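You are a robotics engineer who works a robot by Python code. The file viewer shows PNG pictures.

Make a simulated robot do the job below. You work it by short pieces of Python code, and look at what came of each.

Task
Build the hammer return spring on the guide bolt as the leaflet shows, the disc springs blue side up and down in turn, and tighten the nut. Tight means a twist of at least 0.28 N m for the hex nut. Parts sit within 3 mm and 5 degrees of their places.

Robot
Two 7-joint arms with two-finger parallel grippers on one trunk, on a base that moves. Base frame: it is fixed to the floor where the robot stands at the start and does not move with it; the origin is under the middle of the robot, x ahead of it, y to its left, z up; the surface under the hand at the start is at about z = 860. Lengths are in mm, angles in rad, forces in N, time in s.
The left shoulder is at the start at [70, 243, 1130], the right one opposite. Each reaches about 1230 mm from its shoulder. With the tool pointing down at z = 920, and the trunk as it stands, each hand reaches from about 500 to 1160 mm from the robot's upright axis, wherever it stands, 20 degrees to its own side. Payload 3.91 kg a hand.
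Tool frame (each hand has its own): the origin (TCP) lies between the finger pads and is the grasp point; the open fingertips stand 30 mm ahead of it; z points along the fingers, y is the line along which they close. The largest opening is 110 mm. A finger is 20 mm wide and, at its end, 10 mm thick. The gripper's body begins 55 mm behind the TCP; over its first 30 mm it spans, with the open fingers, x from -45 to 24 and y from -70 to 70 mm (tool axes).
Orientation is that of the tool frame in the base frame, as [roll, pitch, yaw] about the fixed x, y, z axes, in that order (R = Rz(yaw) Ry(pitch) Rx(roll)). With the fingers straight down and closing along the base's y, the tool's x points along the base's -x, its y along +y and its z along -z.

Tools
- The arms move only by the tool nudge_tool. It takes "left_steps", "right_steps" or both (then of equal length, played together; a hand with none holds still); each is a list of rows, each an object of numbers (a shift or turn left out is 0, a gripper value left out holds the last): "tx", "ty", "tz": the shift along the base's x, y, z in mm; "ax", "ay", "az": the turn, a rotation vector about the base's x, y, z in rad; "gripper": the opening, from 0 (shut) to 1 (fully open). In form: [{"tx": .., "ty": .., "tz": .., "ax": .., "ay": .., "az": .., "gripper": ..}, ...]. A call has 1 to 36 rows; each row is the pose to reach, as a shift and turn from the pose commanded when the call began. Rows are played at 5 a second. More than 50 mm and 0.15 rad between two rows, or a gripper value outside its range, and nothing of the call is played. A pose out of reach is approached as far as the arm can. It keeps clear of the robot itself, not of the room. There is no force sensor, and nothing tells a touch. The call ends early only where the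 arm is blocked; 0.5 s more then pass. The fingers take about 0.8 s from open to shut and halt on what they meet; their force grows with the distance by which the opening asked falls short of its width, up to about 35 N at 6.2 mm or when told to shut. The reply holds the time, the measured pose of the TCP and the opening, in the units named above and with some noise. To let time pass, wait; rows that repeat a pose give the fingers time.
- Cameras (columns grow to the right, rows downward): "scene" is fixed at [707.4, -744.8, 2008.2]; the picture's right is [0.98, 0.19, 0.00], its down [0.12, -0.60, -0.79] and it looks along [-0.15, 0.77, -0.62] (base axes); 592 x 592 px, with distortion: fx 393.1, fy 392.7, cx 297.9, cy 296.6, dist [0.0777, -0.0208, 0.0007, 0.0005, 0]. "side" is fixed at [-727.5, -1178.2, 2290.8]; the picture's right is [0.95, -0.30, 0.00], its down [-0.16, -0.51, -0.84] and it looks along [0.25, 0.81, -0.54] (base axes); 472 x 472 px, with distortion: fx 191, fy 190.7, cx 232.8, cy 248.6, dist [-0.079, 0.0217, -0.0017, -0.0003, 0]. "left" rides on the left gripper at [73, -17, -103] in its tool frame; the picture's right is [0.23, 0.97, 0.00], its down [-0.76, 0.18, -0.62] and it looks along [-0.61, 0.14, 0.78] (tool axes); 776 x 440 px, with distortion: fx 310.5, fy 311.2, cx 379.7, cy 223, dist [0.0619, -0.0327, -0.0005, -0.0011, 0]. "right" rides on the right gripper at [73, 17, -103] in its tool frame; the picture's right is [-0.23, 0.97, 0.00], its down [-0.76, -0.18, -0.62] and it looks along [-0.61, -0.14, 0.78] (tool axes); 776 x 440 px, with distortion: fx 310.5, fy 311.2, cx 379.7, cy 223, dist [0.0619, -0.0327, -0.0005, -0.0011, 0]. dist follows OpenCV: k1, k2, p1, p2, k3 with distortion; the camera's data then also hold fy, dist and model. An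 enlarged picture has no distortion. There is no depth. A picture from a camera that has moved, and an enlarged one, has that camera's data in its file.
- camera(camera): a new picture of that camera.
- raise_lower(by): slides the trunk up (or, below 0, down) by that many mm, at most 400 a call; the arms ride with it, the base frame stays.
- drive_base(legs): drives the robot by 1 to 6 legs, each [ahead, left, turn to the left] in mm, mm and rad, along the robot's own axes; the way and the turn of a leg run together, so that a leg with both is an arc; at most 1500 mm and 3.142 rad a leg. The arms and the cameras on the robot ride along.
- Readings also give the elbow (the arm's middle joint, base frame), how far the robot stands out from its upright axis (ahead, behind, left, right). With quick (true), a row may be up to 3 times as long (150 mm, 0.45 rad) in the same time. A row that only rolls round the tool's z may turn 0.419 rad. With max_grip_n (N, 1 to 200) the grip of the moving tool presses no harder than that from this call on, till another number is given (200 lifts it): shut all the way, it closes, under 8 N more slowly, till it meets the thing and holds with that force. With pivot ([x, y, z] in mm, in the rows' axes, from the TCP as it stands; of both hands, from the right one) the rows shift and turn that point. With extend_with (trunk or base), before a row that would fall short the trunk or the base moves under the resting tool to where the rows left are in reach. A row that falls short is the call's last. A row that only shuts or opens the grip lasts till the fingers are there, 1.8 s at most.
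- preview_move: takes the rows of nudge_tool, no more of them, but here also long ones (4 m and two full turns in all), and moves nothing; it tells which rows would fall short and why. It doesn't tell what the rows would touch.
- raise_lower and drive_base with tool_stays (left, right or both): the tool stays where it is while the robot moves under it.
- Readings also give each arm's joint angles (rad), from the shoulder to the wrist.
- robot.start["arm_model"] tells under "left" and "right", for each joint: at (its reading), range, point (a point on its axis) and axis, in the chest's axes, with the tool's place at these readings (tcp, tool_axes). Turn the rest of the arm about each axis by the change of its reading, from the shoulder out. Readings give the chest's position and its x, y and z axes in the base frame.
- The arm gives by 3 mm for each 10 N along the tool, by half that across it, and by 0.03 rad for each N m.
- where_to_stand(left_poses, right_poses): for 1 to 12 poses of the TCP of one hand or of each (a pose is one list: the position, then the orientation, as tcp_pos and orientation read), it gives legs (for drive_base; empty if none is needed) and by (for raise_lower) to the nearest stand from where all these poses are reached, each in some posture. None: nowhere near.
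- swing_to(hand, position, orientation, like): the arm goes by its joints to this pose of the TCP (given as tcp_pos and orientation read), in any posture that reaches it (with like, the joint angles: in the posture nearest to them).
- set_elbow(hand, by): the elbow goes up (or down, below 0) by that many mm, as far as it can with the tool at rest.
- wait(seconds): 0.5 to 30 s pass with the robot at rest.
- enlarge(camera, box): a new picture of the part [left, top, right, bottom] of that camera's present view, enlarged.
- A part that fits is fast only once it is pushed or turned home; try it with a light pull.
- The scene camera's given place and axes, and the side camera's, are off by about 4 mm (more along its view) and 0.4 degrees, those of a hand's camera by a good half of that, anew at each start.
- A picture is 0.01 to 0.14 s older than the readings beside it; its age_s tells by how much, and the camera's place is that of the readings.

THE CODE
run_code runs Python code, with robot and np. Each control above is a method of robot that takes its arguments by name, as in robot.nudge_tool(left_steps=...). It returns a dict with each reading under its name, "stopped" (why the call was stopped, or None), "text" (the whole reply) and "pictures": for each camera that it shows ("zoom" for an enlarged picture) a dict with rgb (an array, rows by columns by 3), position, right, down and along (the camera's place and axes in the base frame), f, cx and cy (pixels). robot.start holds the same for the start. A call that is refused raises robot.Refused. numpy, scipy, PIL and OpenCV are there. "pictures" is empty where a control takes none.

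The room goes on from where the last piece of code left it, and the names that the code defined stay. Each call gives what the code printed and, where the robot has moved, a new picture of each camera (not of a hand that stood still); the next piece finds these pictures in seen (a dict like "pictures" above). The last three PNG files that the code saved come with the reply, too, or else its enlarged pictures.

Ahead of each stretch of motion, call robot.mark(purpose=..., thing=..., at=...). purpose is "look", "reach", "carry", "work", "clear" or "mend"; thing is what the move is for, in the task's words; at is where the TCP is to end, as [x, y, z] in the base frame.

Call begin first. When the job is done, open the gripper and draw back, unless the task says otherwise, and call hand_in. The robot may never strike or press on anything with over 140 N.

Request:
begin()

```text
The code runs in /workdir/runs/start0.
time: 0.0
left_tcp_pos: [698.3, 404.2, 1115.4]
left_orientation: [-3.141, -0.002, -3.14]
left_finger_gap: 110.0
left_joint angles: [1.375, 1.077, -0.958, 1.908, 1.623, -2.012, 0.813]
left_elbow: [351.2, 704.9, 1096.1]
right_tcp_pos: [760.5, -134.2, 1119.7]
right_orientation: [-3.141, -0.001, 3.141]
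right_finger_gap: 110.0
right_joint angles: [1.599, 0.665, -1.25, 1.784, -1.482, 1.892, -2.005]
right_elbow: [517.0, -549.1, 1154.8]
trunk travel left (down, up): [-575.0, 365.0]
robot x, y, heading: [2.2, -0.1, -0.002]
stands out: [821.0, 270.0, 802.0, 638.0]
chest position: [10.4, 3.3, 1128.5]
chest axes: [[1.0, 0.0, -0.0096], [0.0, 1.0, -0.0017], [0.0096, 0.0017, 1.0]]
at 0 s; pictures: scene, right, left, side
```

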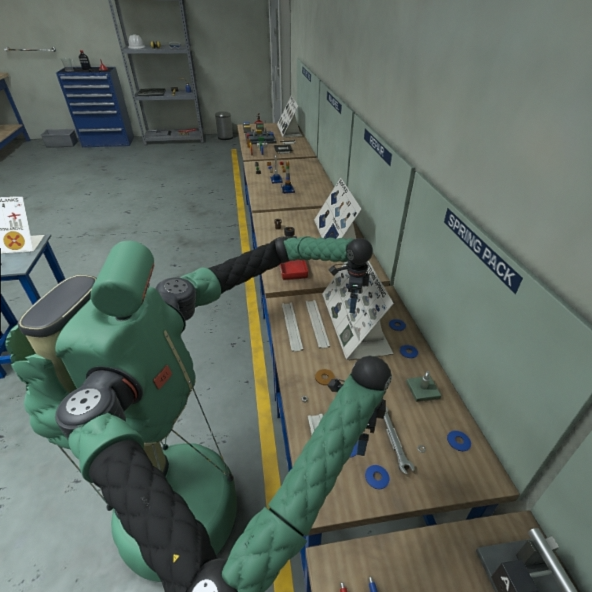

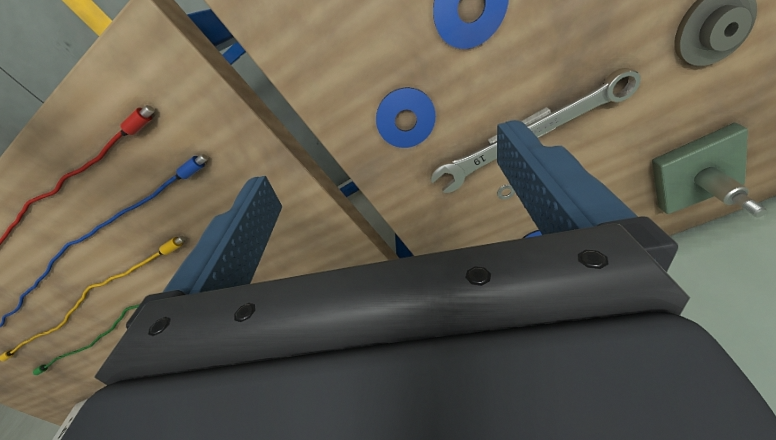

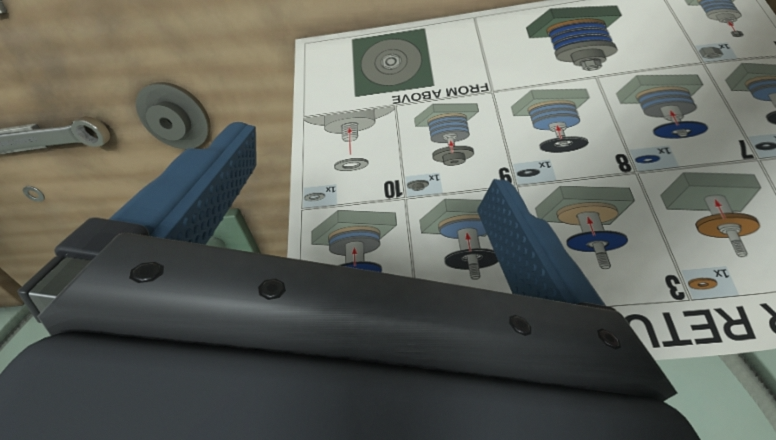

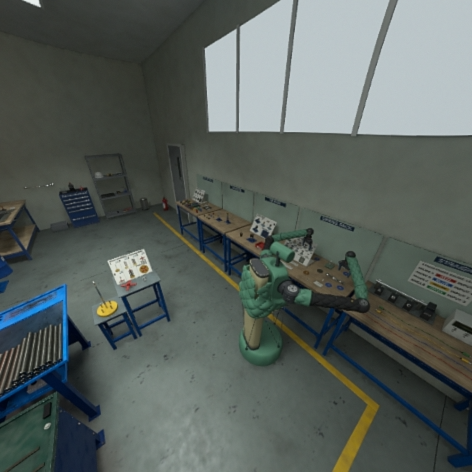

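```python
import json
print(robot.start.keys())
print(json.dumps(robot.start['arm_model'])[:3000])
r=robot.enlarge(camera='scene',box=[280,260,480,460])
print(r['text'])
r=robot.enlarge(camera='scene',box=[310,265,410,365])
r=robot.enlarge(camera='scene',box=[290,360,490,520])
```

```text
dict_keys(['stopped', 'text', 'time', 'left_tcp_pos', 'left_orientation', 'left_finger_gap', 'left_joint angles', 'left_elbow', 'right_tcp_pos', 'right_orientation', 'right_finger_gap', 'right_joint angles', 'right_elbow', 'trunk travel left (down, up)', 'robot x, y, heading', 'stands out', 'chest position', 'chest axes', 'pictures', 'arm_model'])
{"left": {"at": [1.37584, 1.07722, -0.95766, 1.90834, 1.62316, -2.01202, 0.81297], "range": [[-1.15192, 2.96706], [-0.40143, 2.56563], [-2.56563, 2.56563], [0.03491, 2.51327], [-2.86234, 2.86234], [-2.00713, 2.00713], [-3.00197, 3.00197]], "point": [[59.1, 154.0, 1.6], [59.1, 240.6, 1.7], [134.7, 383.5, -12.2], [341.1, 702.5, -28.6], [465.5, 623.5, 43.3], [673.9, 400.2, 191.4], [674.9, 400.3, 136.4]], "axis": [[0.0, -1.0, -0.0017], [0.1843, -0.0017, 0.9829], [-0.4656, -0.8808, 0.0858], [0.3473, -0.2711, -0.8977], [-0.6139, 0.6579, -0.4362], [-0.7261, -0.6874, -0.015], [-0.0179, -0.0029, 0.9998]], "slides": [false, false, false, false, false, false, false], "tcp": [677.3, 400.7, 1.4], "tool_axes": [[-0.9998, -0.0002, -0.0179], [-0.0003, 1.0, 0.0029], [0.0179, 0.0029, -0.9998]]}, "right": {"at": [1.59907, 0.66549, -1.24983, 1.78408, -1.48178, 1.89229, -2.00608], "range": [[-1.15192, 2.96706], [-0.40143, 2.56563], [-2.56563, 2.56563], [0.03491, 2.51327], [-2.86234, 2.86234], [-2.00713, 2.00713], [-3.00197, 3.00197]], "point": [[59.1, -157.8, 1.1], [59.1, -244.4, 0.9], [186.7, -344.6, 5.6], [505.5, -550.7, 29.0], [601.5, -429.9, 84.7], [735.3, -138.1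, 194.9], [736.3, -138.0, 140.0]], "axis": [[0.0, -1.0, -0.0017], [0.0379, 0.0017, -0.9993], [0.786, -0.6175, 0.0288], [-0.2306, -0.2497, 0.9405], [0.3942, 0.8597, 0.3249], [-0.9066, 0.4217, -0.0158], [0.0183, 0.0019, -0.9998]], "slides": [false, false, false, false, false, false, false], "tcp": [738.8, -137.7, 5.0], "tool_axes": [[-0.9998, 0.0001, -0.0183], [0.0001, 1.0, 0.002], [0.0183, 0.0019, -0.9998]]}}
2.99 times; it has an f, cx and cy of its own
at 0 s; pictures: 002_zoom.png, 003_zoom.png, 004_zoom.png
```

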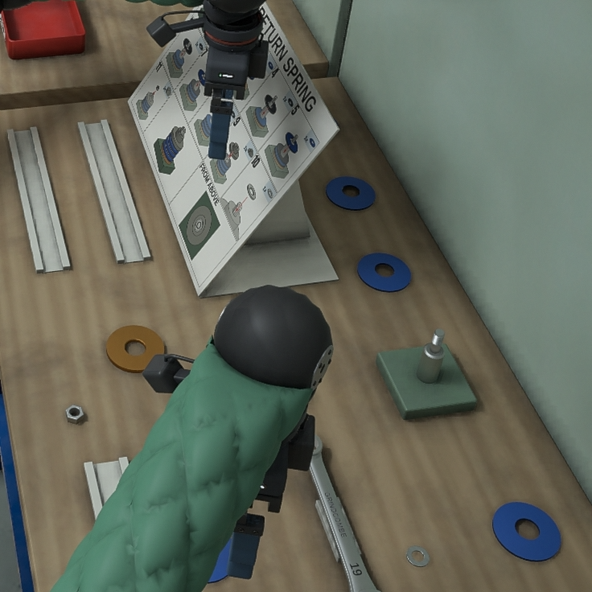

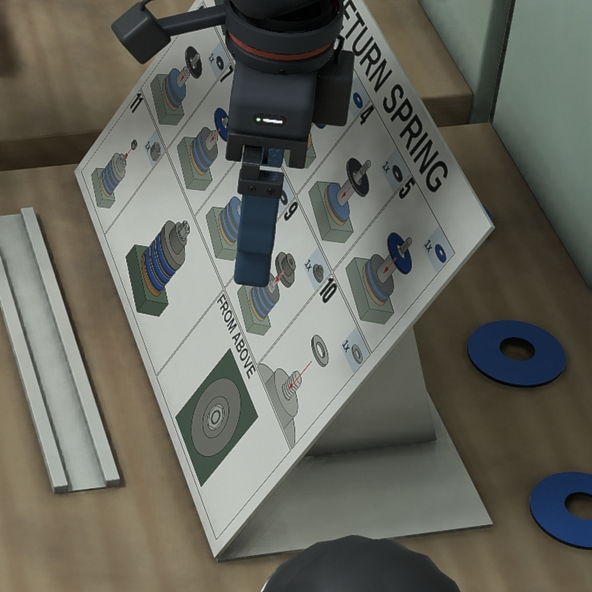

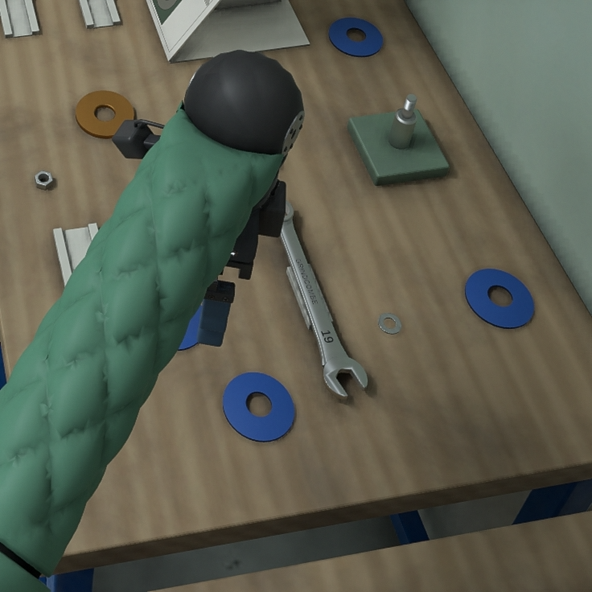

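```python
from PIL import Image
import cv2
def save(n,a): Image.fromarray(np.asarray(a).astype(np.uint8)).save(n)
r=robot.enlarge(camera='left',box=[280,0,776,380]); a=r['pictures']['zoom']['rgb']; print(a.shape)
save('a.png',a[::-1,::-1])
r=robot.enlarge(camera='left',box=[480,0,776,170]); a=r['pictures']['zoom']['rgb']
save('b.png',a[::-1,::-1])
r=robot.enlarge(camera='left',box=[280,20,520,210]); a=r['pictures']['zoom']['rgb']
save('c.png',a[::-1,::-1])
```

```text
(443, 776, 3)
at 0 s; pictures: a.png, b.png, c.png
```

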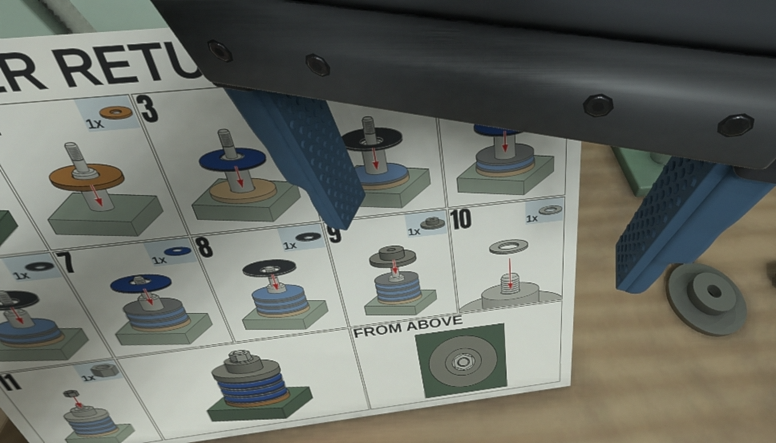

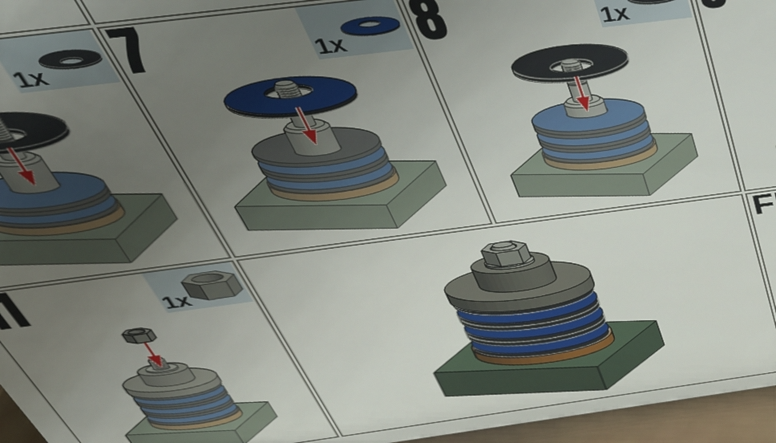

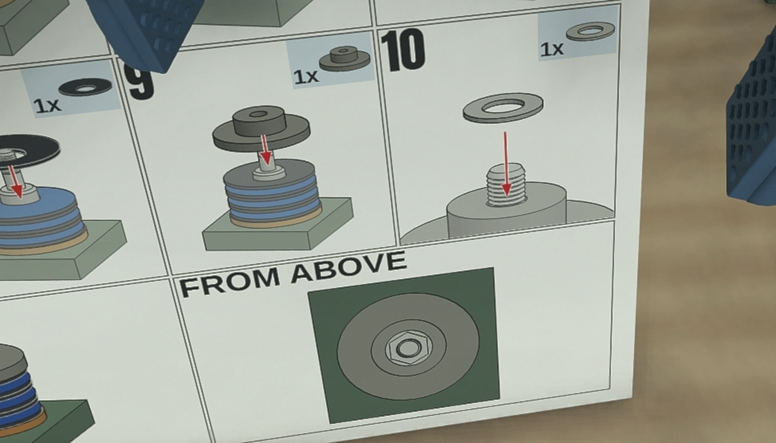

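```python
P=robot.start['pictures']
for k,v in P.items(): print(k,{a:(b if a!='rgb' else b.shape) for a,b in v.items()})
def camK(p):
    return np.array([[p['f'],0,p['cx']],[0,p.get('fy',p['f']),p['cy']],[0,0,1.]]), np.array(p.get('dist',[0,0,0,0,0]),float)
def camR(p): return np.array([p['right'],p['down'],p['along']],float)
def proj(p,X):
    X=np.asarray(X,float); sh=X.shape[:-1]
    Xc=(X.reshape(-1,3)-np.array(p['position']))@camR(p).T
    K,d=camK(p)
    x=Xc[:,0]/Xc[:,2]; y=Xc[:,1]/Xc[:,2]; r2=x*x+y*y
    rad=1+d[0]*r2+d[1]*r2**2+d[4]*r2**3
    xd=x*rad+2*d[2]*x*y+d[3]*(r2+2*x*x); yd=y*rad+d[2]*(r2+2*y*y)+2*d[3]*x*y
    u=K[0,0]*xd+K[0,2]; v=K[1,1]*yd+K[1,2]
    bad=(Xc[:,2]<=0)|(r2>3.0)
    u[bad]=-1e4; v[bad]=-1e4
    return np.stack([u,v],-1).reshape(*sh,2)
def ray(p,uv):
    K,d=camK(p)
    uv=np.asarray(uv,float).reshape(-1,1,2)
    n=cv2.undistortPointsIter(uv,K,d,None,None,(cv2.TERM_CRITERIA_COUNT,30,1e-9)).reshape(-1,2)
    v=np.c_[n,np.ones(len(n))]@camR(p)
    return v/np.linalg.norm(v,axis=1,keepdims=True)
def onz(p,uv,z):
    v=ray(p,uv); o=np.array(p['position'])
    t=(z-o[2])/v[:,2]
    return (o+v*t[:,None]).squeeze()
def ortho(p,x0,x1,y0,y1,z,s=1.0,grid=50):
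    # picture: up = +x, left = +y
    xs=np.arange(x1,x0,-1/s); ys=np.arange(y1,y0,-1/s)
    X,Y=np.meshgrid(xs,ys,indexing='ij')
    uv=proj(p,np.stack([X,Y,np.full_like(X,z)],-1)).astype(np.float32)
    im=cv2.remap(np.ascontiguousarray(p['rgb']),uv[...,0],uv[...,1],cv2.INTER_CUBIC)
    if grid:
        for x in np.arange(np.ceil(x0/grid)*grid,x1,grid):
            r=int(round((x1-x)*s)); cv2.line(im,(0,r),(8,r),(255,255,0),1); cv2.putText(im,str(int(x)),(10,r+4),0,0.35,(255,255,0),1)
        for y in np.arange(np.ceil(y0/grid)*grid,y1,grid):
            c=int(round((y1-y)*s)); cv2.line(im,(c,0),(c,8),(255,255,0),1); cv2.putText(im,str(int(y)),(c-12,20),0,0.35,(255,255,0),1)
    return im
z=robot.enlarge(camera='scene',box=[250,270,530,550])['pictures']['zoom']
print({a:(b if a!='rgb' else b.shape) for a,b in z.items()})
save('a.png',ortho(z,400,1150,-400,800,860,1.0))
save('b.png',ortho(P['right'],400,1150,-400,400,860,1.0))
save('c.png',ortho(P['left'],400,1150,-100,700,860,1.0))
```

```text
scene {'position': array([ 707.4, -744.8, 2008.2]), 'right': array([0.9817, 0.1903, 0.    ]), 'down': array([ 0.1172, -0.6045, -0.788 ]), 'along': array([-0.15  ,  0.7736, -0.6157]), 'f': 393.1, 'cx': 297.9, 'cy': 296.6, 'fy': 392.7, 'dist': array([ 0.0777, -0.0208,  0.0007,  0.0005,  0.    ]), 'model': 'radial', 'age_s': 0.056, 'rgb': (592, 592, 3)}
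right {'position': array([ 687.8, -114.4, 1223.6]), 'right': array([ 0.2258,  0.9742, -0.001 ]), 'down': array([ 0.7623, -0.1761,  0.6227]), 'along': array([ 0.6065, -0.1414, -0.7825]), 'f': 310.5, 'cx': 379.7, 'cy': 223.0, 'fy': 311.2, 'dist': array([ 0.0619, -0.0327, -0.0005, -0.0011,  0.    ]), 'model': 'radial', 'age_s': 0.026, 'rgb': (440, 776, 3)}
left {'position': array([ 625.7,  387.3, 1216.6]), 'right': array([-2.299e-01,  9.732e-01, -7.000e-04]), 'down': array([0.7617, 0.1804, 0.6223]), 'along': array([ 0.6057,  0.1425, -0.7827]), 'f': 310.5, 'cx': 379.7, 'cy': 223.0, 'fy': 311.2, 'dist': array([ 0.0619, -0.0327, -0.0005, -0.0011,  0.    ]), 'model': 'radial', 'age_s': 0.033, 'rgb': (440, 776, 3)}
side {'position': array([ -727.5, -1178.2,  2290.8]), 'right': array([ 0.9541, -0.2996,  0.    ]), 'down': array([-0.1603, -0.5105, -0.8448]), 'along': array([ 0.2531,  0.806 , -0.5351]), 'f': 191.0, 'cx': 232.8, 'cy': 248.6, 'fy': 190.7, 'dist': array([-0.079 ,  0.0217, -0.0017, -0.0003,  0.    ]), 'model': 'radial', 'age_s': 0.059, 'rgb': (472, 472, 3)}
{'position': array([ 707.4, -744.8, 2008.2]), 'right': array([0.9817, 0.1903, 0.    ]), 'down': array([ 0.1172, -0.6045, -0.788 ]), 'along': array([-0.15  ,  0.7736, -0.6157]), 'f': 848.1, 'cx': 103.2, 'cy': 58.8, 'age_s': 0.056, 'rgb': (592, 592, 3)}
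at 0 s; pictures: a.png, b.png, c.png
```

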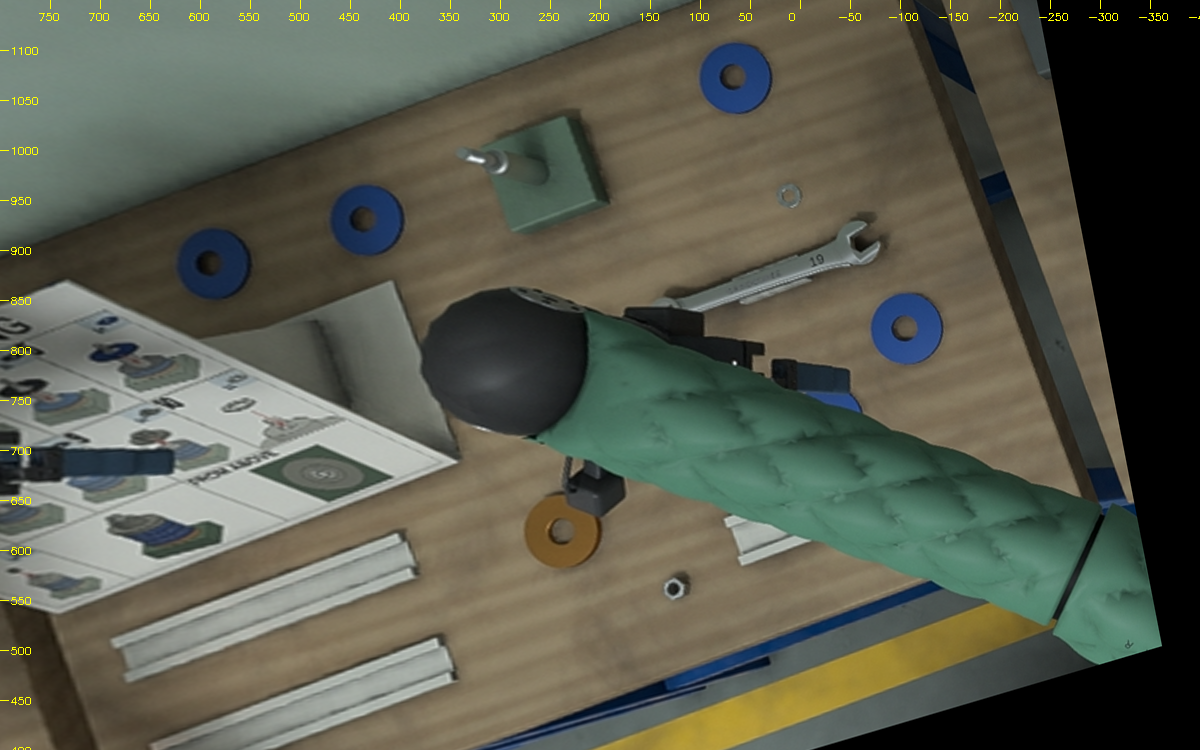

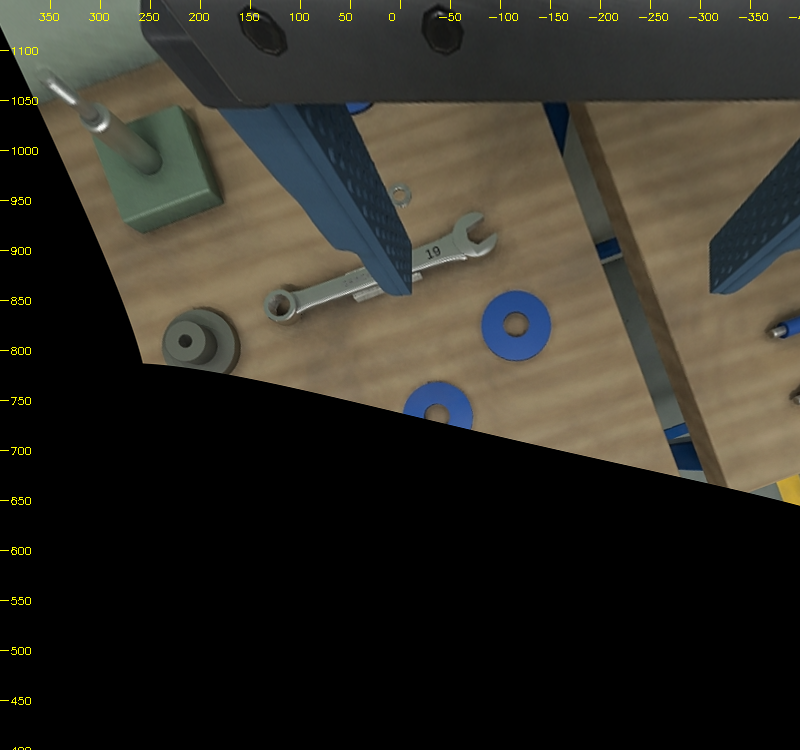

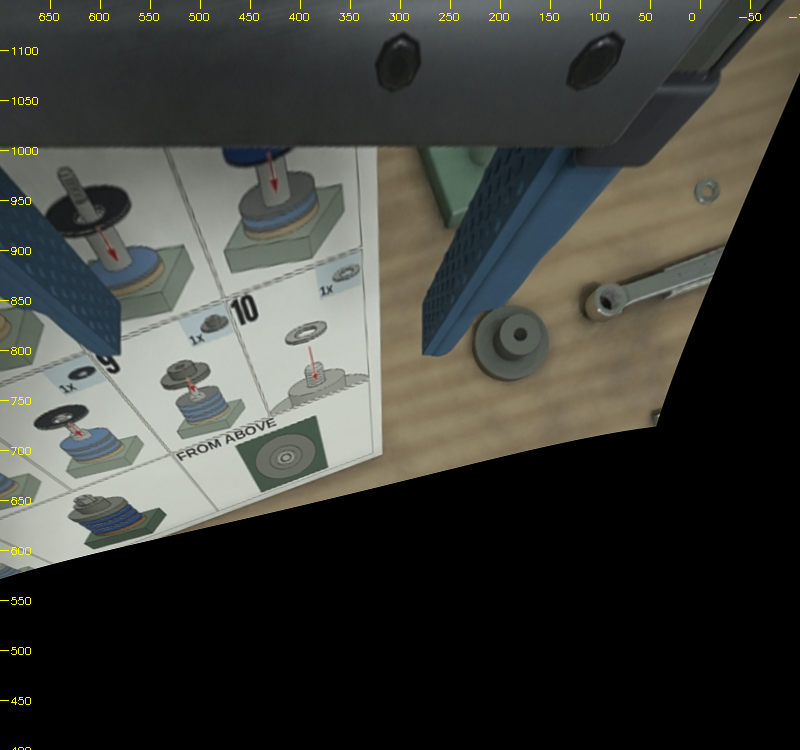

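```python
r=robot.enlarge(camera='side',box=[270,225,350,305]); zs=r['pictures']['zoom']; save('a.png',zs['rgb'])
r=robot.enlarge(camera='left',box=[0,0,260,230]); zl=r['pictures']['zoom']; save('b.png',zl['rgb'])
r=robot.enlarge(camera='right',box=[560,0,776,230]); zr=r['pictures']['zoom']; save('c.png',zr['rgb'])
```

```text
at 0 s; pictures: a.png, b.png, c.png
```

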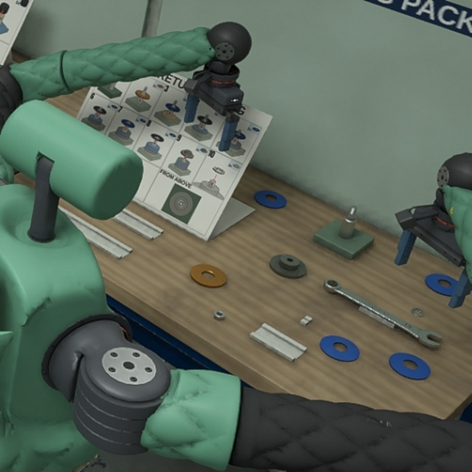

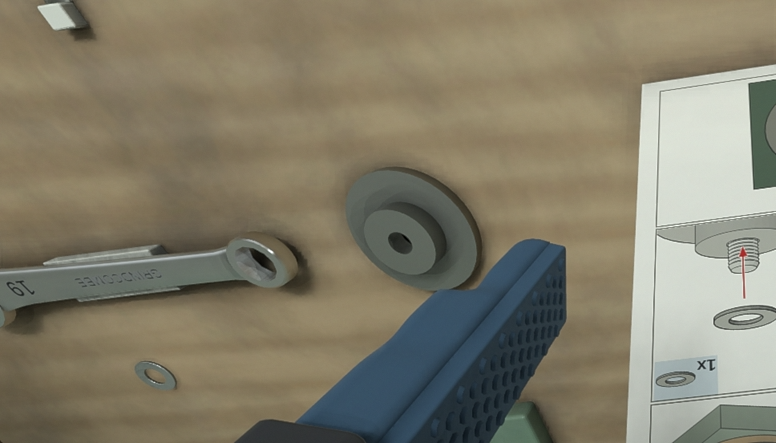

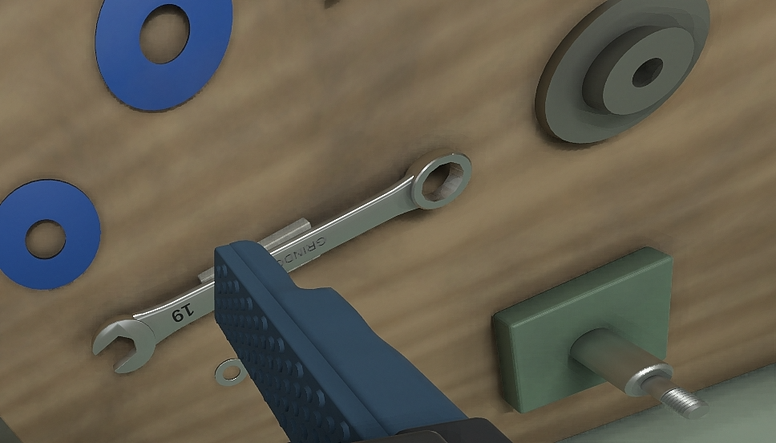

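```python
r=robot.enlarge(camera='scene',box=[345,255,445,355]); z1=r['pictures']['zoom']; save('a.png',z1['rgb'])
r=robot.enlarge(camera='side',box=[245,205,325,285]); z2=r['pictures']['zoom']; save('b.png',z2['rgb'])
save('c.png',ortho(zs,350,1200,-350,900,860,0.8))
```

```text
at 0 s; pictures: a.png, b.png, c.png
```

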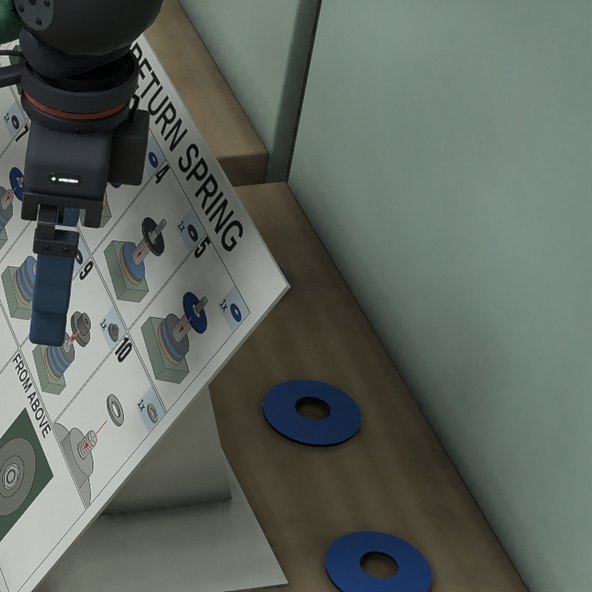

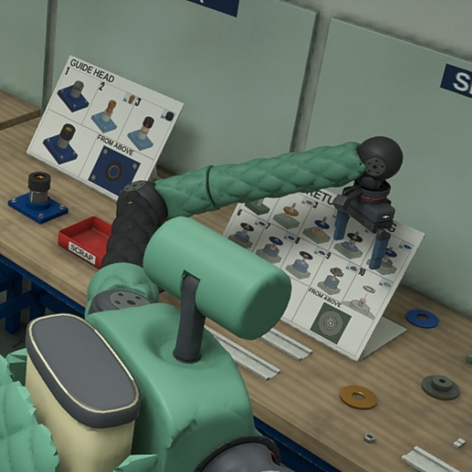

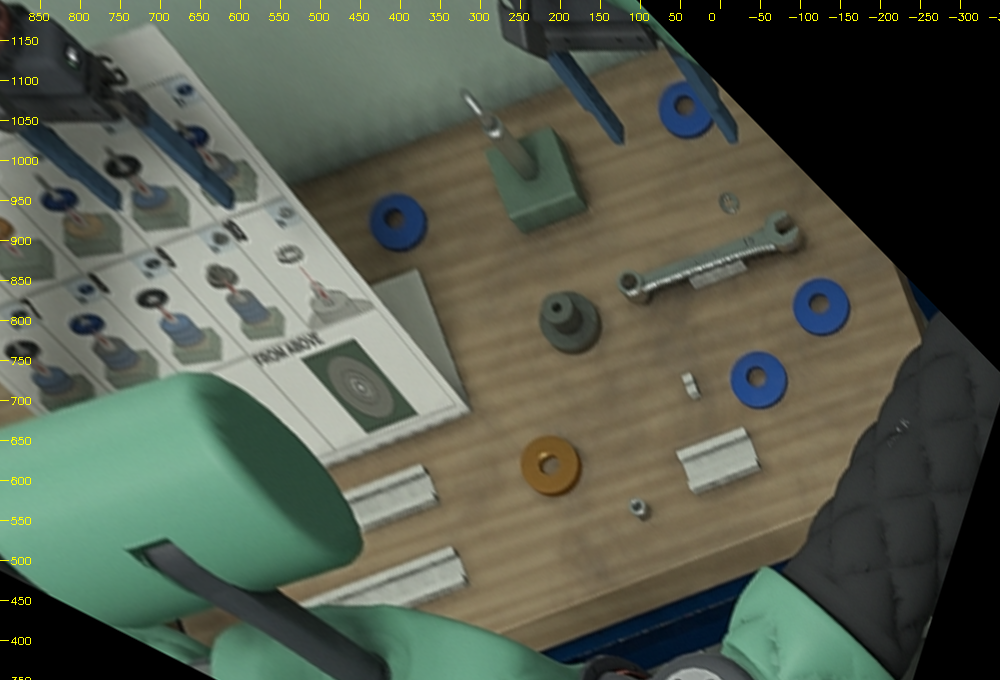

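```python
def tri(obs):
    A=np.zeros((3,3)); b=np.zeros(3)
    for p,uv in obs:
        v=ray(p,uv)[0]; o=np.array(p['position']); M=np.eye(3)-np.outer(v,v); A+=M; b+=M@o
    X=np.linalg.solve(A,b)
    return X,[np.round(np.linalg.norm(np.cross(X-np.array(p['position']),ray(p,uv)[0])),1) for p,uv in obs]
def crop(p,box,s=4):
    l,t,r_,b=box
    a=np.ascontiguousarray(p['rgb'][t:b,l:r_])
    a=cv2.resize(a,None,fx=s,fy=s,interpolation=cv2.INTER_CUBIC)
    st=10 if s>=4 else 20
    for x in range((l//st+1)*st,r_,st):
        c=int((x-l+0.5)*s); cv2.line(a,(c,0),(c,6),(255,255,0),1); cv2.putText(a,str(x),(c-12,17),0,0.35,(255,255,0),1)
    for y in range((t//st+1)*st,b,st):
        c=int((y-t+0.5)*s); cv2.line(a,(0,c),(6,c),(255,255,0),1); cv2.putText(a,str(y),(8,c+4),0,0.35,(255,255,0),1)
    return a
save('a.png',crop(z1,[240,230,330,320],8))
print('sliver',onz(z1,[285,277],862))
print('leaflet top right',tri([(z1,[290,287]),(z2,[424,235])]))
print('leaflet bottom right',onz(z2,[358,362],860))
print('wall', onz(z1,[[288,183],[528,590]],860))
zb=robot.enlarge(camera='scene',box=[375,335,475,435])['pictures']['zoom']; save('b.png',crop(zb,[160,180,420,420],3))
zrb=robot.enlarge(camera='right',box=[646,110,776,230])['pictures']['zoom']; save('c.png',zrb['rgb'])
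```

```text
sliver [867.0729036  740.78829059 862.        ]
leaflet top right (array([ 833.11419392,  379.34855736, 1119.49019646]), [np.float64(11.3), np.float64(11.3)])
leaflet bottom right [688.63369123 308.42088732 860.        ]
wall [[ 869.21445193  870.55977994  860.        ]
 [1029.50623524  431.93874367  860.        ]]
at 0 s; pictures: a.png, b.png, c.png
```

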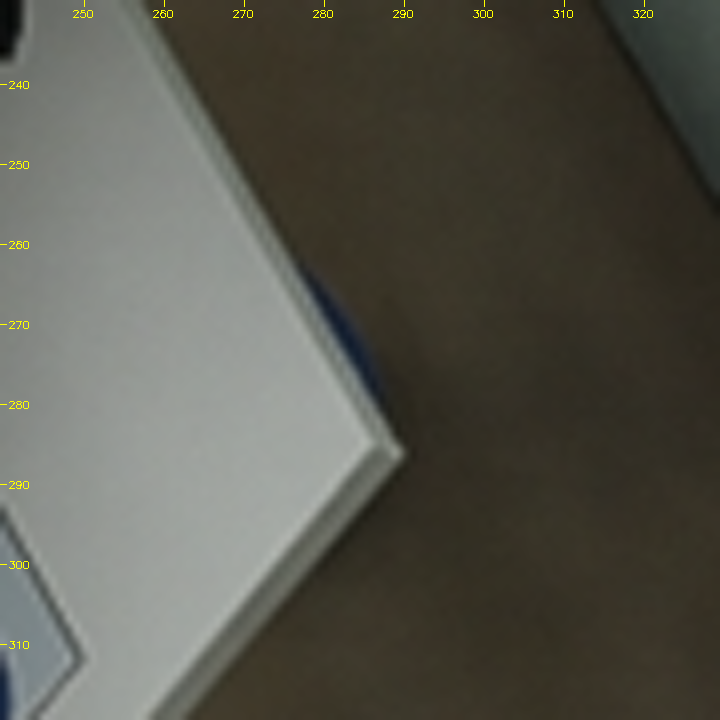

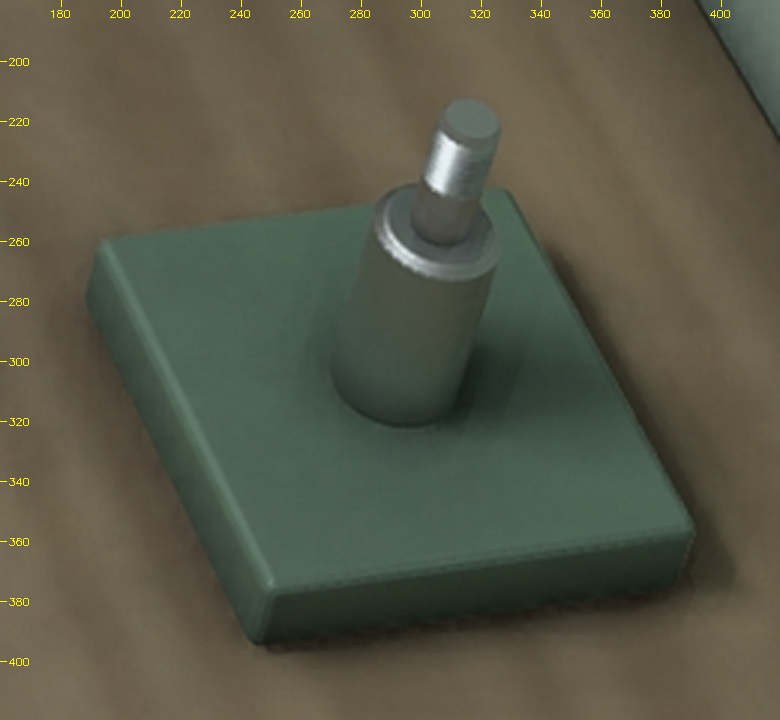

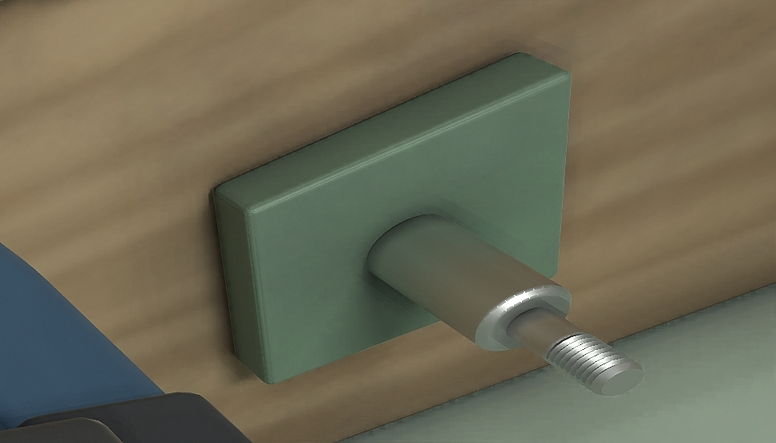

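```python
def height_at(p,uv,xy):
    v=ray(p,uv)[0]; o=np.array(p['position'])
    t=((np.array(xy)-o[:2])@v[:2])/(v[:2]@v[:2]); return o+v*t
c=onz(zb,[245,395],860); print('corner',c, height_at(zb,[250,375],c[:2]))
c=onz(zrb,[213,190],860); print('corner',c, height_at(zrb,[250,210],c[:2]))
for zt in (876,878,880):
    print(zt,onz(zb,[[193,260],[250,376],[391,354],[329,242]],zt).round(1), onz(zrb,[[250,210],[570,71],[272,384]],zt).round(1))
b=onz(zb,[[294,302]],878); print(b, height_at(zb,[305,254],b[:2]), height_at(zb,[316,221],b[:2]))
b=onz(zrb,[[412,250]],878); print(b, height_at(zrb,[527,315],b[:2]), height_at(zrb,[622,381],b[:2]))
print(tri([(zb,[316,221]),(zrb,[622,381])]))
# leaflet
zz=robot.enlarge(camera='scene',box=[310,255,410,365])['pictures']['zoom']
save('a.png',zz['rgb'])
```

```text
corner [947.61907997 189.52235101 860.        ] [947.1840745  189.63397729 878.5553302 ]
corner [949.08562076 177.05639248 860.        ] [948.04760006 177.98033423 876.64732571]
876 [[ 916.7  274.4  876. ]
 [ 947.7  191.   876. ]
 [1030.6  223.4  876. ]
 [1000.2  305.3  876. ]] [[ 948.5  178.5  876. ]
 [ 917.8  260.2  876. ]
 [1030.8  209.4  876. ]]
878 [[ 916.3  272.6  878. ]
 [ 947.3  189.4  878. ]
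 [1030.1  221.7  878. ]
 [ 999.7  303.4  878. ]] [[ 947.   176.8  878. ]
 [ 916.5  258.   878. ]
 [1028.8  207.5  878. ]]
880 [[ 915.9  270.8  880. ]
 [ 946.8  187.7  880. ]
 [1029.5  220.   880. ]
 [ 999.2  301.6  880. ]] [[ 945.5  175.2  880. ]
 [ 915.2  255.9  880. ]
 [1026.9  205.7  880. ]]
[975.71661234 250.79587338 878.        ] [973.93305824 251.27312361 921.01366385] [974.49979211 251.12221657 950.59877751]
[976.38896632 235.67692292 878.        ] [975.00454856 236.80904376 920.60739854] [975.98049883 236.01284772 953.58180653]
(array([973.61091613, 238.53307829, 957.28984951]), [np.float64(4.8), np.float64(4.8)])
at 0 s; pictures: a.png
```

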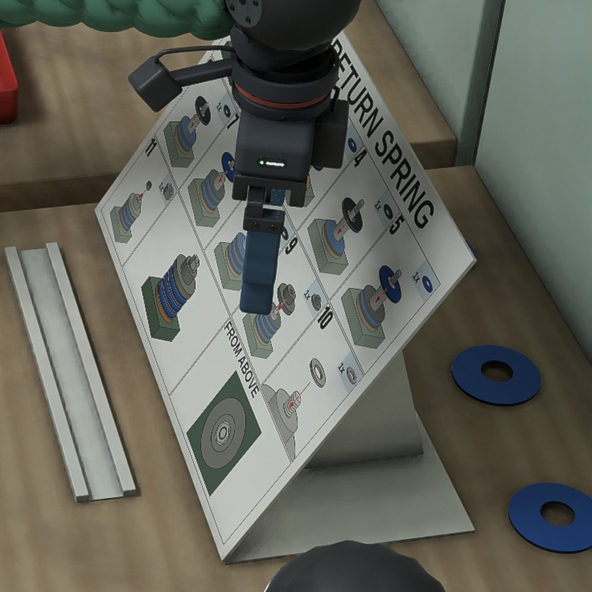

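```python
br=onz(zz,[225,560],862); bl=onz(zz,[95,210],862); print(br,bl,np.linalg.norm(bl-br))
ev=(bl-br)/np.linalg.norm(bl-br); print('angle',np.degrees(np.arctan2(-ev[0],ev[1])))
eu=np.array([ev[1],-ev[0],0])
v=ray(zz,[476,258])[0]; o=np.array(zz['position']); t=((br-o)@ev)/(v@ev); tr=o+v*t; print('top right',tr)
TH=np.radians(20.0)
EU=np.array([np.cos(TH),np.sin(TH),0]); EV=np.array([-np.sin(TH),np.cos(TH),0]); EZ=np.array([0,0,1.])
def uv_(X): X=np.array(X,float); return np.round([X[0]*EU[0]+X[1]*EU[1],X[0]*EV[0]+X[1]*EV[1]],0)
for n,X in dict(br=br,bl=bl,tr=tr,foot=onz(zz,[473,530],862),wall1=[869.2,870.6],wall2=[1029.5,431.9],bolt=[975,251],d1=[930,433],d2=[886,586],d3=[833,738],d4=[1072,65],d5=[822,-107],d6=[735,-30],brass=[618,237],cap=[805,200],nut=[562,125],washer=[955,10],front=[405,300],front2=[565,-130]).items(): print(n,np.round(X),uv_(X))
```

```text
[691.58416871 340.38569967 862.        ] [538.72384874 737.46215213 862.        ] 425.48323881893873
angle 21.054931876232146
top right [ 833.19211345  394.89972489 1124.10882759]
br [692. 340. 862.] [766.  83.]
bl [539. 737. 862.] [758. 509.]
tr [ 833.  395. 1124.] [918.  86.]
foot [869. 405. 862.] [956.  84.]
wall1 [869. 871.] [1115.  521.]
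wall2 [1030.  432.] [1115.   54.]
bolt [975 251] [1002.  -98.]
d1 [930 433] [1022.   89.]
d2 [886 586] [1033.  248.]
d3 [833 738] [1035.  409.]
d4 [1072   65] [1030. -306.]
d5 [ 822 -107] [ 736. -382.]
d6 [735 -30] [ 680. -280.]
brass [618 237] [662.  11.]
cap [805 200] [825. -87.]
nut [562 125] [571. -75.]
washer [955  10] [ 901. -317.]
front [405 300] [483. 143.]
front2 [ 565 -130] [ 486. -315.]
at 0 s; pictures: none, as the robot has not moved
```

```python
from scipy.spatial.transform import Rotation as Rot
def Rof(o): return Rot.from_euler('xyz',o).as_matrix()
S=robot.start
def draw_pts(p,pts,col=(255,0,0),im=None):
    im=np.ascontiguousarray(p['rgb']).copy() if im is None else im
    for u in proj(p,np.array(pts,float).reshape(-1,3)): cv2.circle(im,(int(round(u[0])),int(round(u[1]))),2,col,-1)
    return im
zh=robot.enlarge(camera='scene',box=[305,225,405,325])['pictures']['zoom']
Rl=Rof(S['left_orientation']); Tl=np.array(S['left_tcp_pos'])+[0,11,0]
pts=[Tl+Rl@np.array(q) for q in [[0,0,0],[0,-55,30],[0,55,30],[73,-17,-103],[0,0,-190],[100,-17,-103],[100,-17,-130],[-50,0,-190],[50,0,-190],[-45,0,-100]]]
save('a.png',draw_pts(zh,pts))
zh2=robot.enlarge(camera='scene',box=[310,345,410,465])['pictures']['zoom']
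Rr=Rof(S['right_orientation']); Tr=np.array(S['right_tcp_pos'])+[0,11,0]
pts=[Tr+Rr@np.array(q) for q in [[0,0,0],[0,-55,30],[0,55,30],[73,17,-103],[0,0,-190],[100,17,-103],[100,17,-130],[-50,0,-190],[50,0,-190],[-45,0,-100]]]
save('b.png',draw_pts(zh2,pts))
b=onz(zz,[[422,456],[305,467],[473,530],[418,412]],864); print([uv_(x) for x in b])
v=ray(zz,[402,352])[0]; o=np.array(zz['position']); t=((b[0]-o)@EV)/(v@EV); q=o+v*t; print(q,uv_(q))
zh3=robot.enlarge(camera='side',box=[320,235,400,315])['pictures']['zoom']
save('c.png',zh3['rgb'])
```

```text
[array([943., 163.]), array([850., 165.]), array([955.,  82.]), array([956., 211.])]
[801.34945874 464.93030808 974.84986993] [912. 163.]
at 0 s; pictures: a.png, b.png, c.png
```

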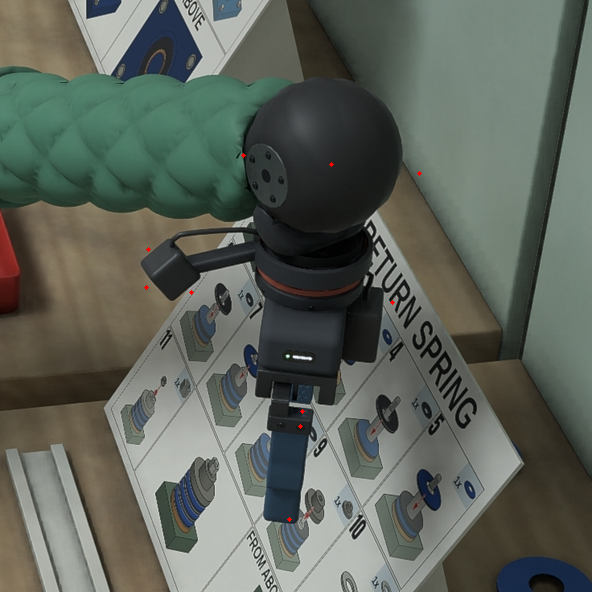

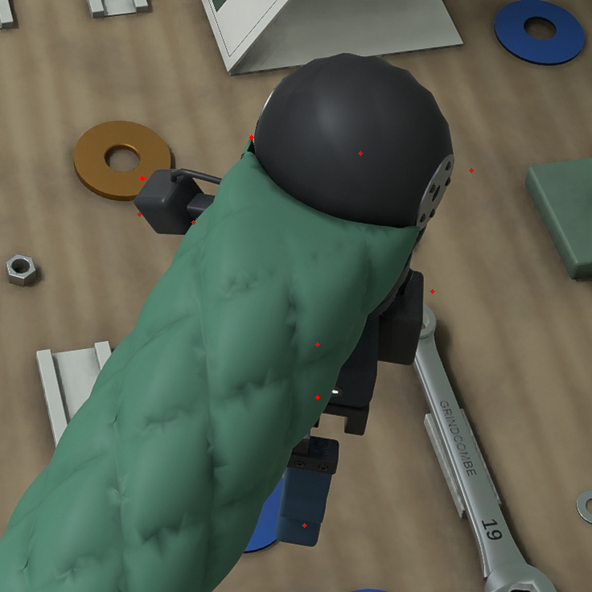

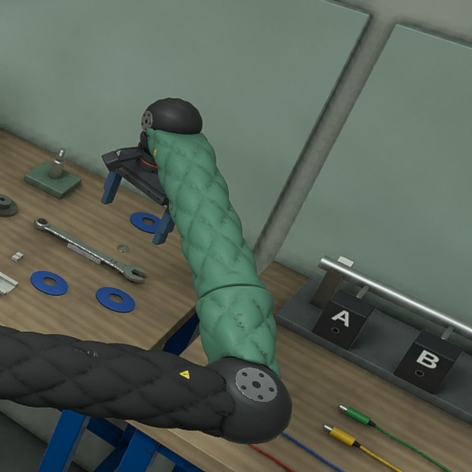

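```python
AM=S['arm_model']
def fk_chest(h,q):
    m=AM[h]; R=np.eye(3); t=np.zeros(3); pts=[]; axs=[]
    for i in range(7):
        a=np.array(m['axis'][i],float); a/=np.linalg.norm(a); p=np.array(m['point'][i],float)
        pts.append(R@p+t); axs.append(R@a)
        Ri=Rot.from_rotvec(a*(q[i]-m['at'][i])).as_matrix()
        t=R@(p-Ri@p)+t; R=R@Ri
    return R@np.array(m['tcp'])+t, R@np.array(m['tool_axes']).T, np.array(pts), np.array(axs)
def chest_of(r): return np.array(r['chest position'],float), np.array(r['chest axes'],float).T
def fk(h,q,ch):
    p,R,pts,axs=fk_chest(h,q); c,C=ch
    return c+C@p, C@R, pts@C.T+c, axs@C.T
ch0=chest_of(S)
for h in('left','right'):
    p,R,pts,_=fk(h,S[h+'_joint angles'],ch0); print(p.round(1),S[h+'_tcp_pos'],pts[3].round(1),S[h+'_elbow']); print(R.round(3))
print(robot.preview_move(left_steps=[{'tx':135,'ty':330,'tz':100},{'tx':135,'ty':330,'tz':-220}])['text'])
```

```text
[ 687.9  404.  1122. ] [698.3, 404.2, 1115.4] [ 351.3  705.7 1095.2] [351.2, 704.9, 1096.1]
[[-1.    -0.     0.007]
 [-0.     1.     0.001]
 [-0.007  0.001 -1.   ]]
[ 749.3 -134.  1126.5] [760.5, -134.2, 1119.7] [ 516.3 -547.1 1153.6] [517.0, -549.1, 1154.8]
[[-1.     0.001  0.009]
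 [ 0.001  1.     0.   ]
 [-0.009  0.    -1.   ]]
every row is in reach
at 0 s; pictures: scene, side
```

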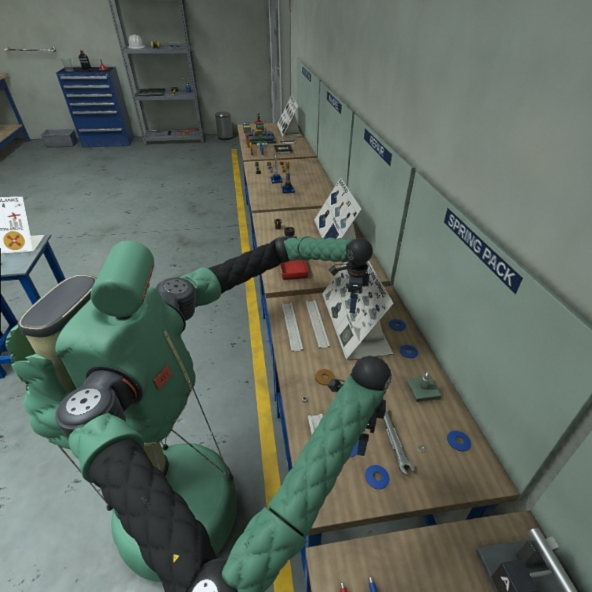

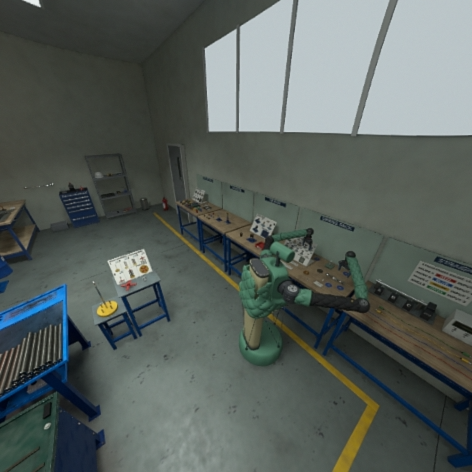

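```python
from scipy.optimize import least_squares
def B(u,v,z): return EU*u+EV*v+EZ*z
def Rz(a): return Rot.from_rotvec([0,0,a]).as_matrix()
RD=np.diag([-1.,1,-1])
def Rdown(yaw_deg): return Rz(TH+np.radians(yaw_deg))@RD   # 0: camera towards the robot, closing along the bench
def ik(h,p,R,ch,q0,elb=None,w=0.02):
    lo,hi=np.array(AM[h]['range']).T
    def f(q):
        pp,RR,pts,_=fk(h,q,ch)
        r=[pp-p,300*Rot.from_matrix(RR@R.T).as_rotvec()]
        r.append(w*(pts[3]-elb) if elb is not None else 0.3*(q-q0))
        return np.concatenate(r)
    s=least_squares(f,np.clip(q0,lo+1e-3,hi-1e-3),bounds=(lo,hi))
    return s.x,np.linalg.norm(f(s.x)[:6])
def segd(a,b,c,d,n=60):
    t=np.linspace(0,1,n)[:,None]; A=a+(b-a)*t
    s=np.clip((A-c)@(d-c)/((d-c)@(d-c)),0,1)[:,None]
    return np.linalg.norm(A-(c+(d-c)*s),axis=1).min()
E0,E1=B(918,72,1124),B(918,500,1124)
def chest_at(u,v,head,dz): 
    C=Rz(TH+np.radians(head)); return B(u,v,1128.5+dz)+C@np.array([10,0,0]),C
qL0=np.array(S['left_joint angles']); qR0=np.array(S['right_joint angles'])
for (u,v,head,dz) in [(0,0,-20,300),(100,0,0,300),(150,0,0,250),(150,0,0,340),(150,-50,0,340),(150,50,0,340),(150,0,-20,340)]:
    ch=chest_at(u,v,head,dz); out=[]
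    for d in [(1022,80),(1033,238),(1035,400)]:
        q,e=ik('left',B(*d,891),Rdown(0),ch,qL0,elb=B(500,600,2200),w=0.01)
        _,_,pts,_=fk('left',q,ch)
        out.append((round(e,1),round(segd(pts[3],pts[5],E0,E1)),uv_(pts[3]),round(pts[3][2]),q.round(2)))
    print((u,v,head,dz)); [print('   ',o) for o in out]
```

```text
(0, 0, -20, 300)
    (np.float64(0.1), 42, array([686., 255.]), 1408, array([ 1.58,  0.48, -2.57,  0.99,  2.28, -0.81,  0.56]))
    (np.float64(0.1), 44, array([669., 349.]), 1406, array([ 1.58,  0.66, -2.57,  0.98,  2.28, -0.81,  0.37]))
    (np.float64(0.1), 39, array([642., 420.]), 1391, array([ 1.54,  0.8 , -2.57,  0.87,  2.36, -0.85,  0.12]))
(100, 0, 0, 300)
    (np.float64(0.1), 47, array([710., 277.]), 1420, array([ 1.6 ,  0.1 , -2.57,  1.06,  2.25, -0.78,  0.64]))
    (np.float64(0.1), 51, array([693., 378.]), 1421, array([ 1.6 ,  0.29, -2.57,  1.07,  2.23, -0.78,  0.47]))
    (np.float64(0.1), 45, array([663., 463.]), 1410, array([ 1.58,  0.46, -2.57,  1.01,  2.27, -0.8 ,  0.24]))
(150, 0, 0, 250)
    (np.float64(0.1), 57, array([754., 307.]), 1438, array([ 1.73,  0.16, -2.57,  1.31,  2.16, -0.73,  0.79]))
    (np.float64(0.1), 59, array([728., 420.]), 1434, array([ 1.73,  0.37, -2.57,  1.32,  2.1 , -0.75,  0.63]))
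    (np.float64(0.1), 51, array([686., 513.]), 1422, array([ 1.71,  0.57, -2.57,  1.26,  2.11, -0.78,  0.4 ]))
(150, 0, 0, 340)
    (np.float64(0.1), 60, array([758., 291.]), 1451, array([ 1.58,  0.13, -2.57,  1.18,  2.13, -0.7 ,  0.77]))
    (np.float64(0.1), 63, array([737., 398.]), 1452, array([ 1.59,  0.33, -2.57,  1.19,  2.11, -0.7 ,  0.59]))
    (np.float64(0.1), 57, array([701., 487.]), 1444, array([ 1.57,  0.51, -2.57,  1.13,  2.16, -0.72,  0.34]))
(150, -50, 0, 340)
    (np.float64(0.1), 59, array([754., 279.]), 1454, array([ 1.59,  0.2 , -2.57,  1.21,  2.11, -0.69,  0.73]))
    (np.float64(0.1), 61, array([727., 379.]), 1451, array([ 1.58,  0.39, -2.57,  1.19,  2.11, -0.7 ,  0.53]))
    (np.float64(0.1), 54, array([690., 458.]), 1439, array([ 1.56,  0.55, -2.57,  1.09,  2.19, -0.73,  0.25]))
(150, 50, 0, 340)
    (np.float64(0.1), 59, array([760., 303.]), 1445, array([ 1.57,  0.06, -2.57,  1.14,  2.16, -0.71,  0.8 ]))
    (np.float64(0.1), 65, array([746., 415.]), 1452, array([ 1.58,  0.27, -2.57,  1.19,  2.12, -0.7 ,  0.65]))
    (np.float64(0.1), 60, array([713., 512.]), 1448, array([ 1.58,  0.46, -2.57,  1.16,  2.13, -0.71,  0.43]))
(150, 0, -20, 340)
    (np.float64(0.1), 74, array([826., 321.]), 1474, array([ 1.64,  0.61, -2.57,  1.44,  1.85, -0.65,  1.  ]))
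    (np.float64(0.1), 74, array([787., 435.]), 1470, array([ 1.64,  0.83, -2.57,  1.43,  1.84, -0.66,  0.79]))
    (np.float64(0.1), 65, array([734., 524.]), 1461, array([ 1.63,  1.02, -2.57,  1.36,  1.91, -0.68,  0.5 ]))
at 0 s; pictures: none, as the robot has not moved
```

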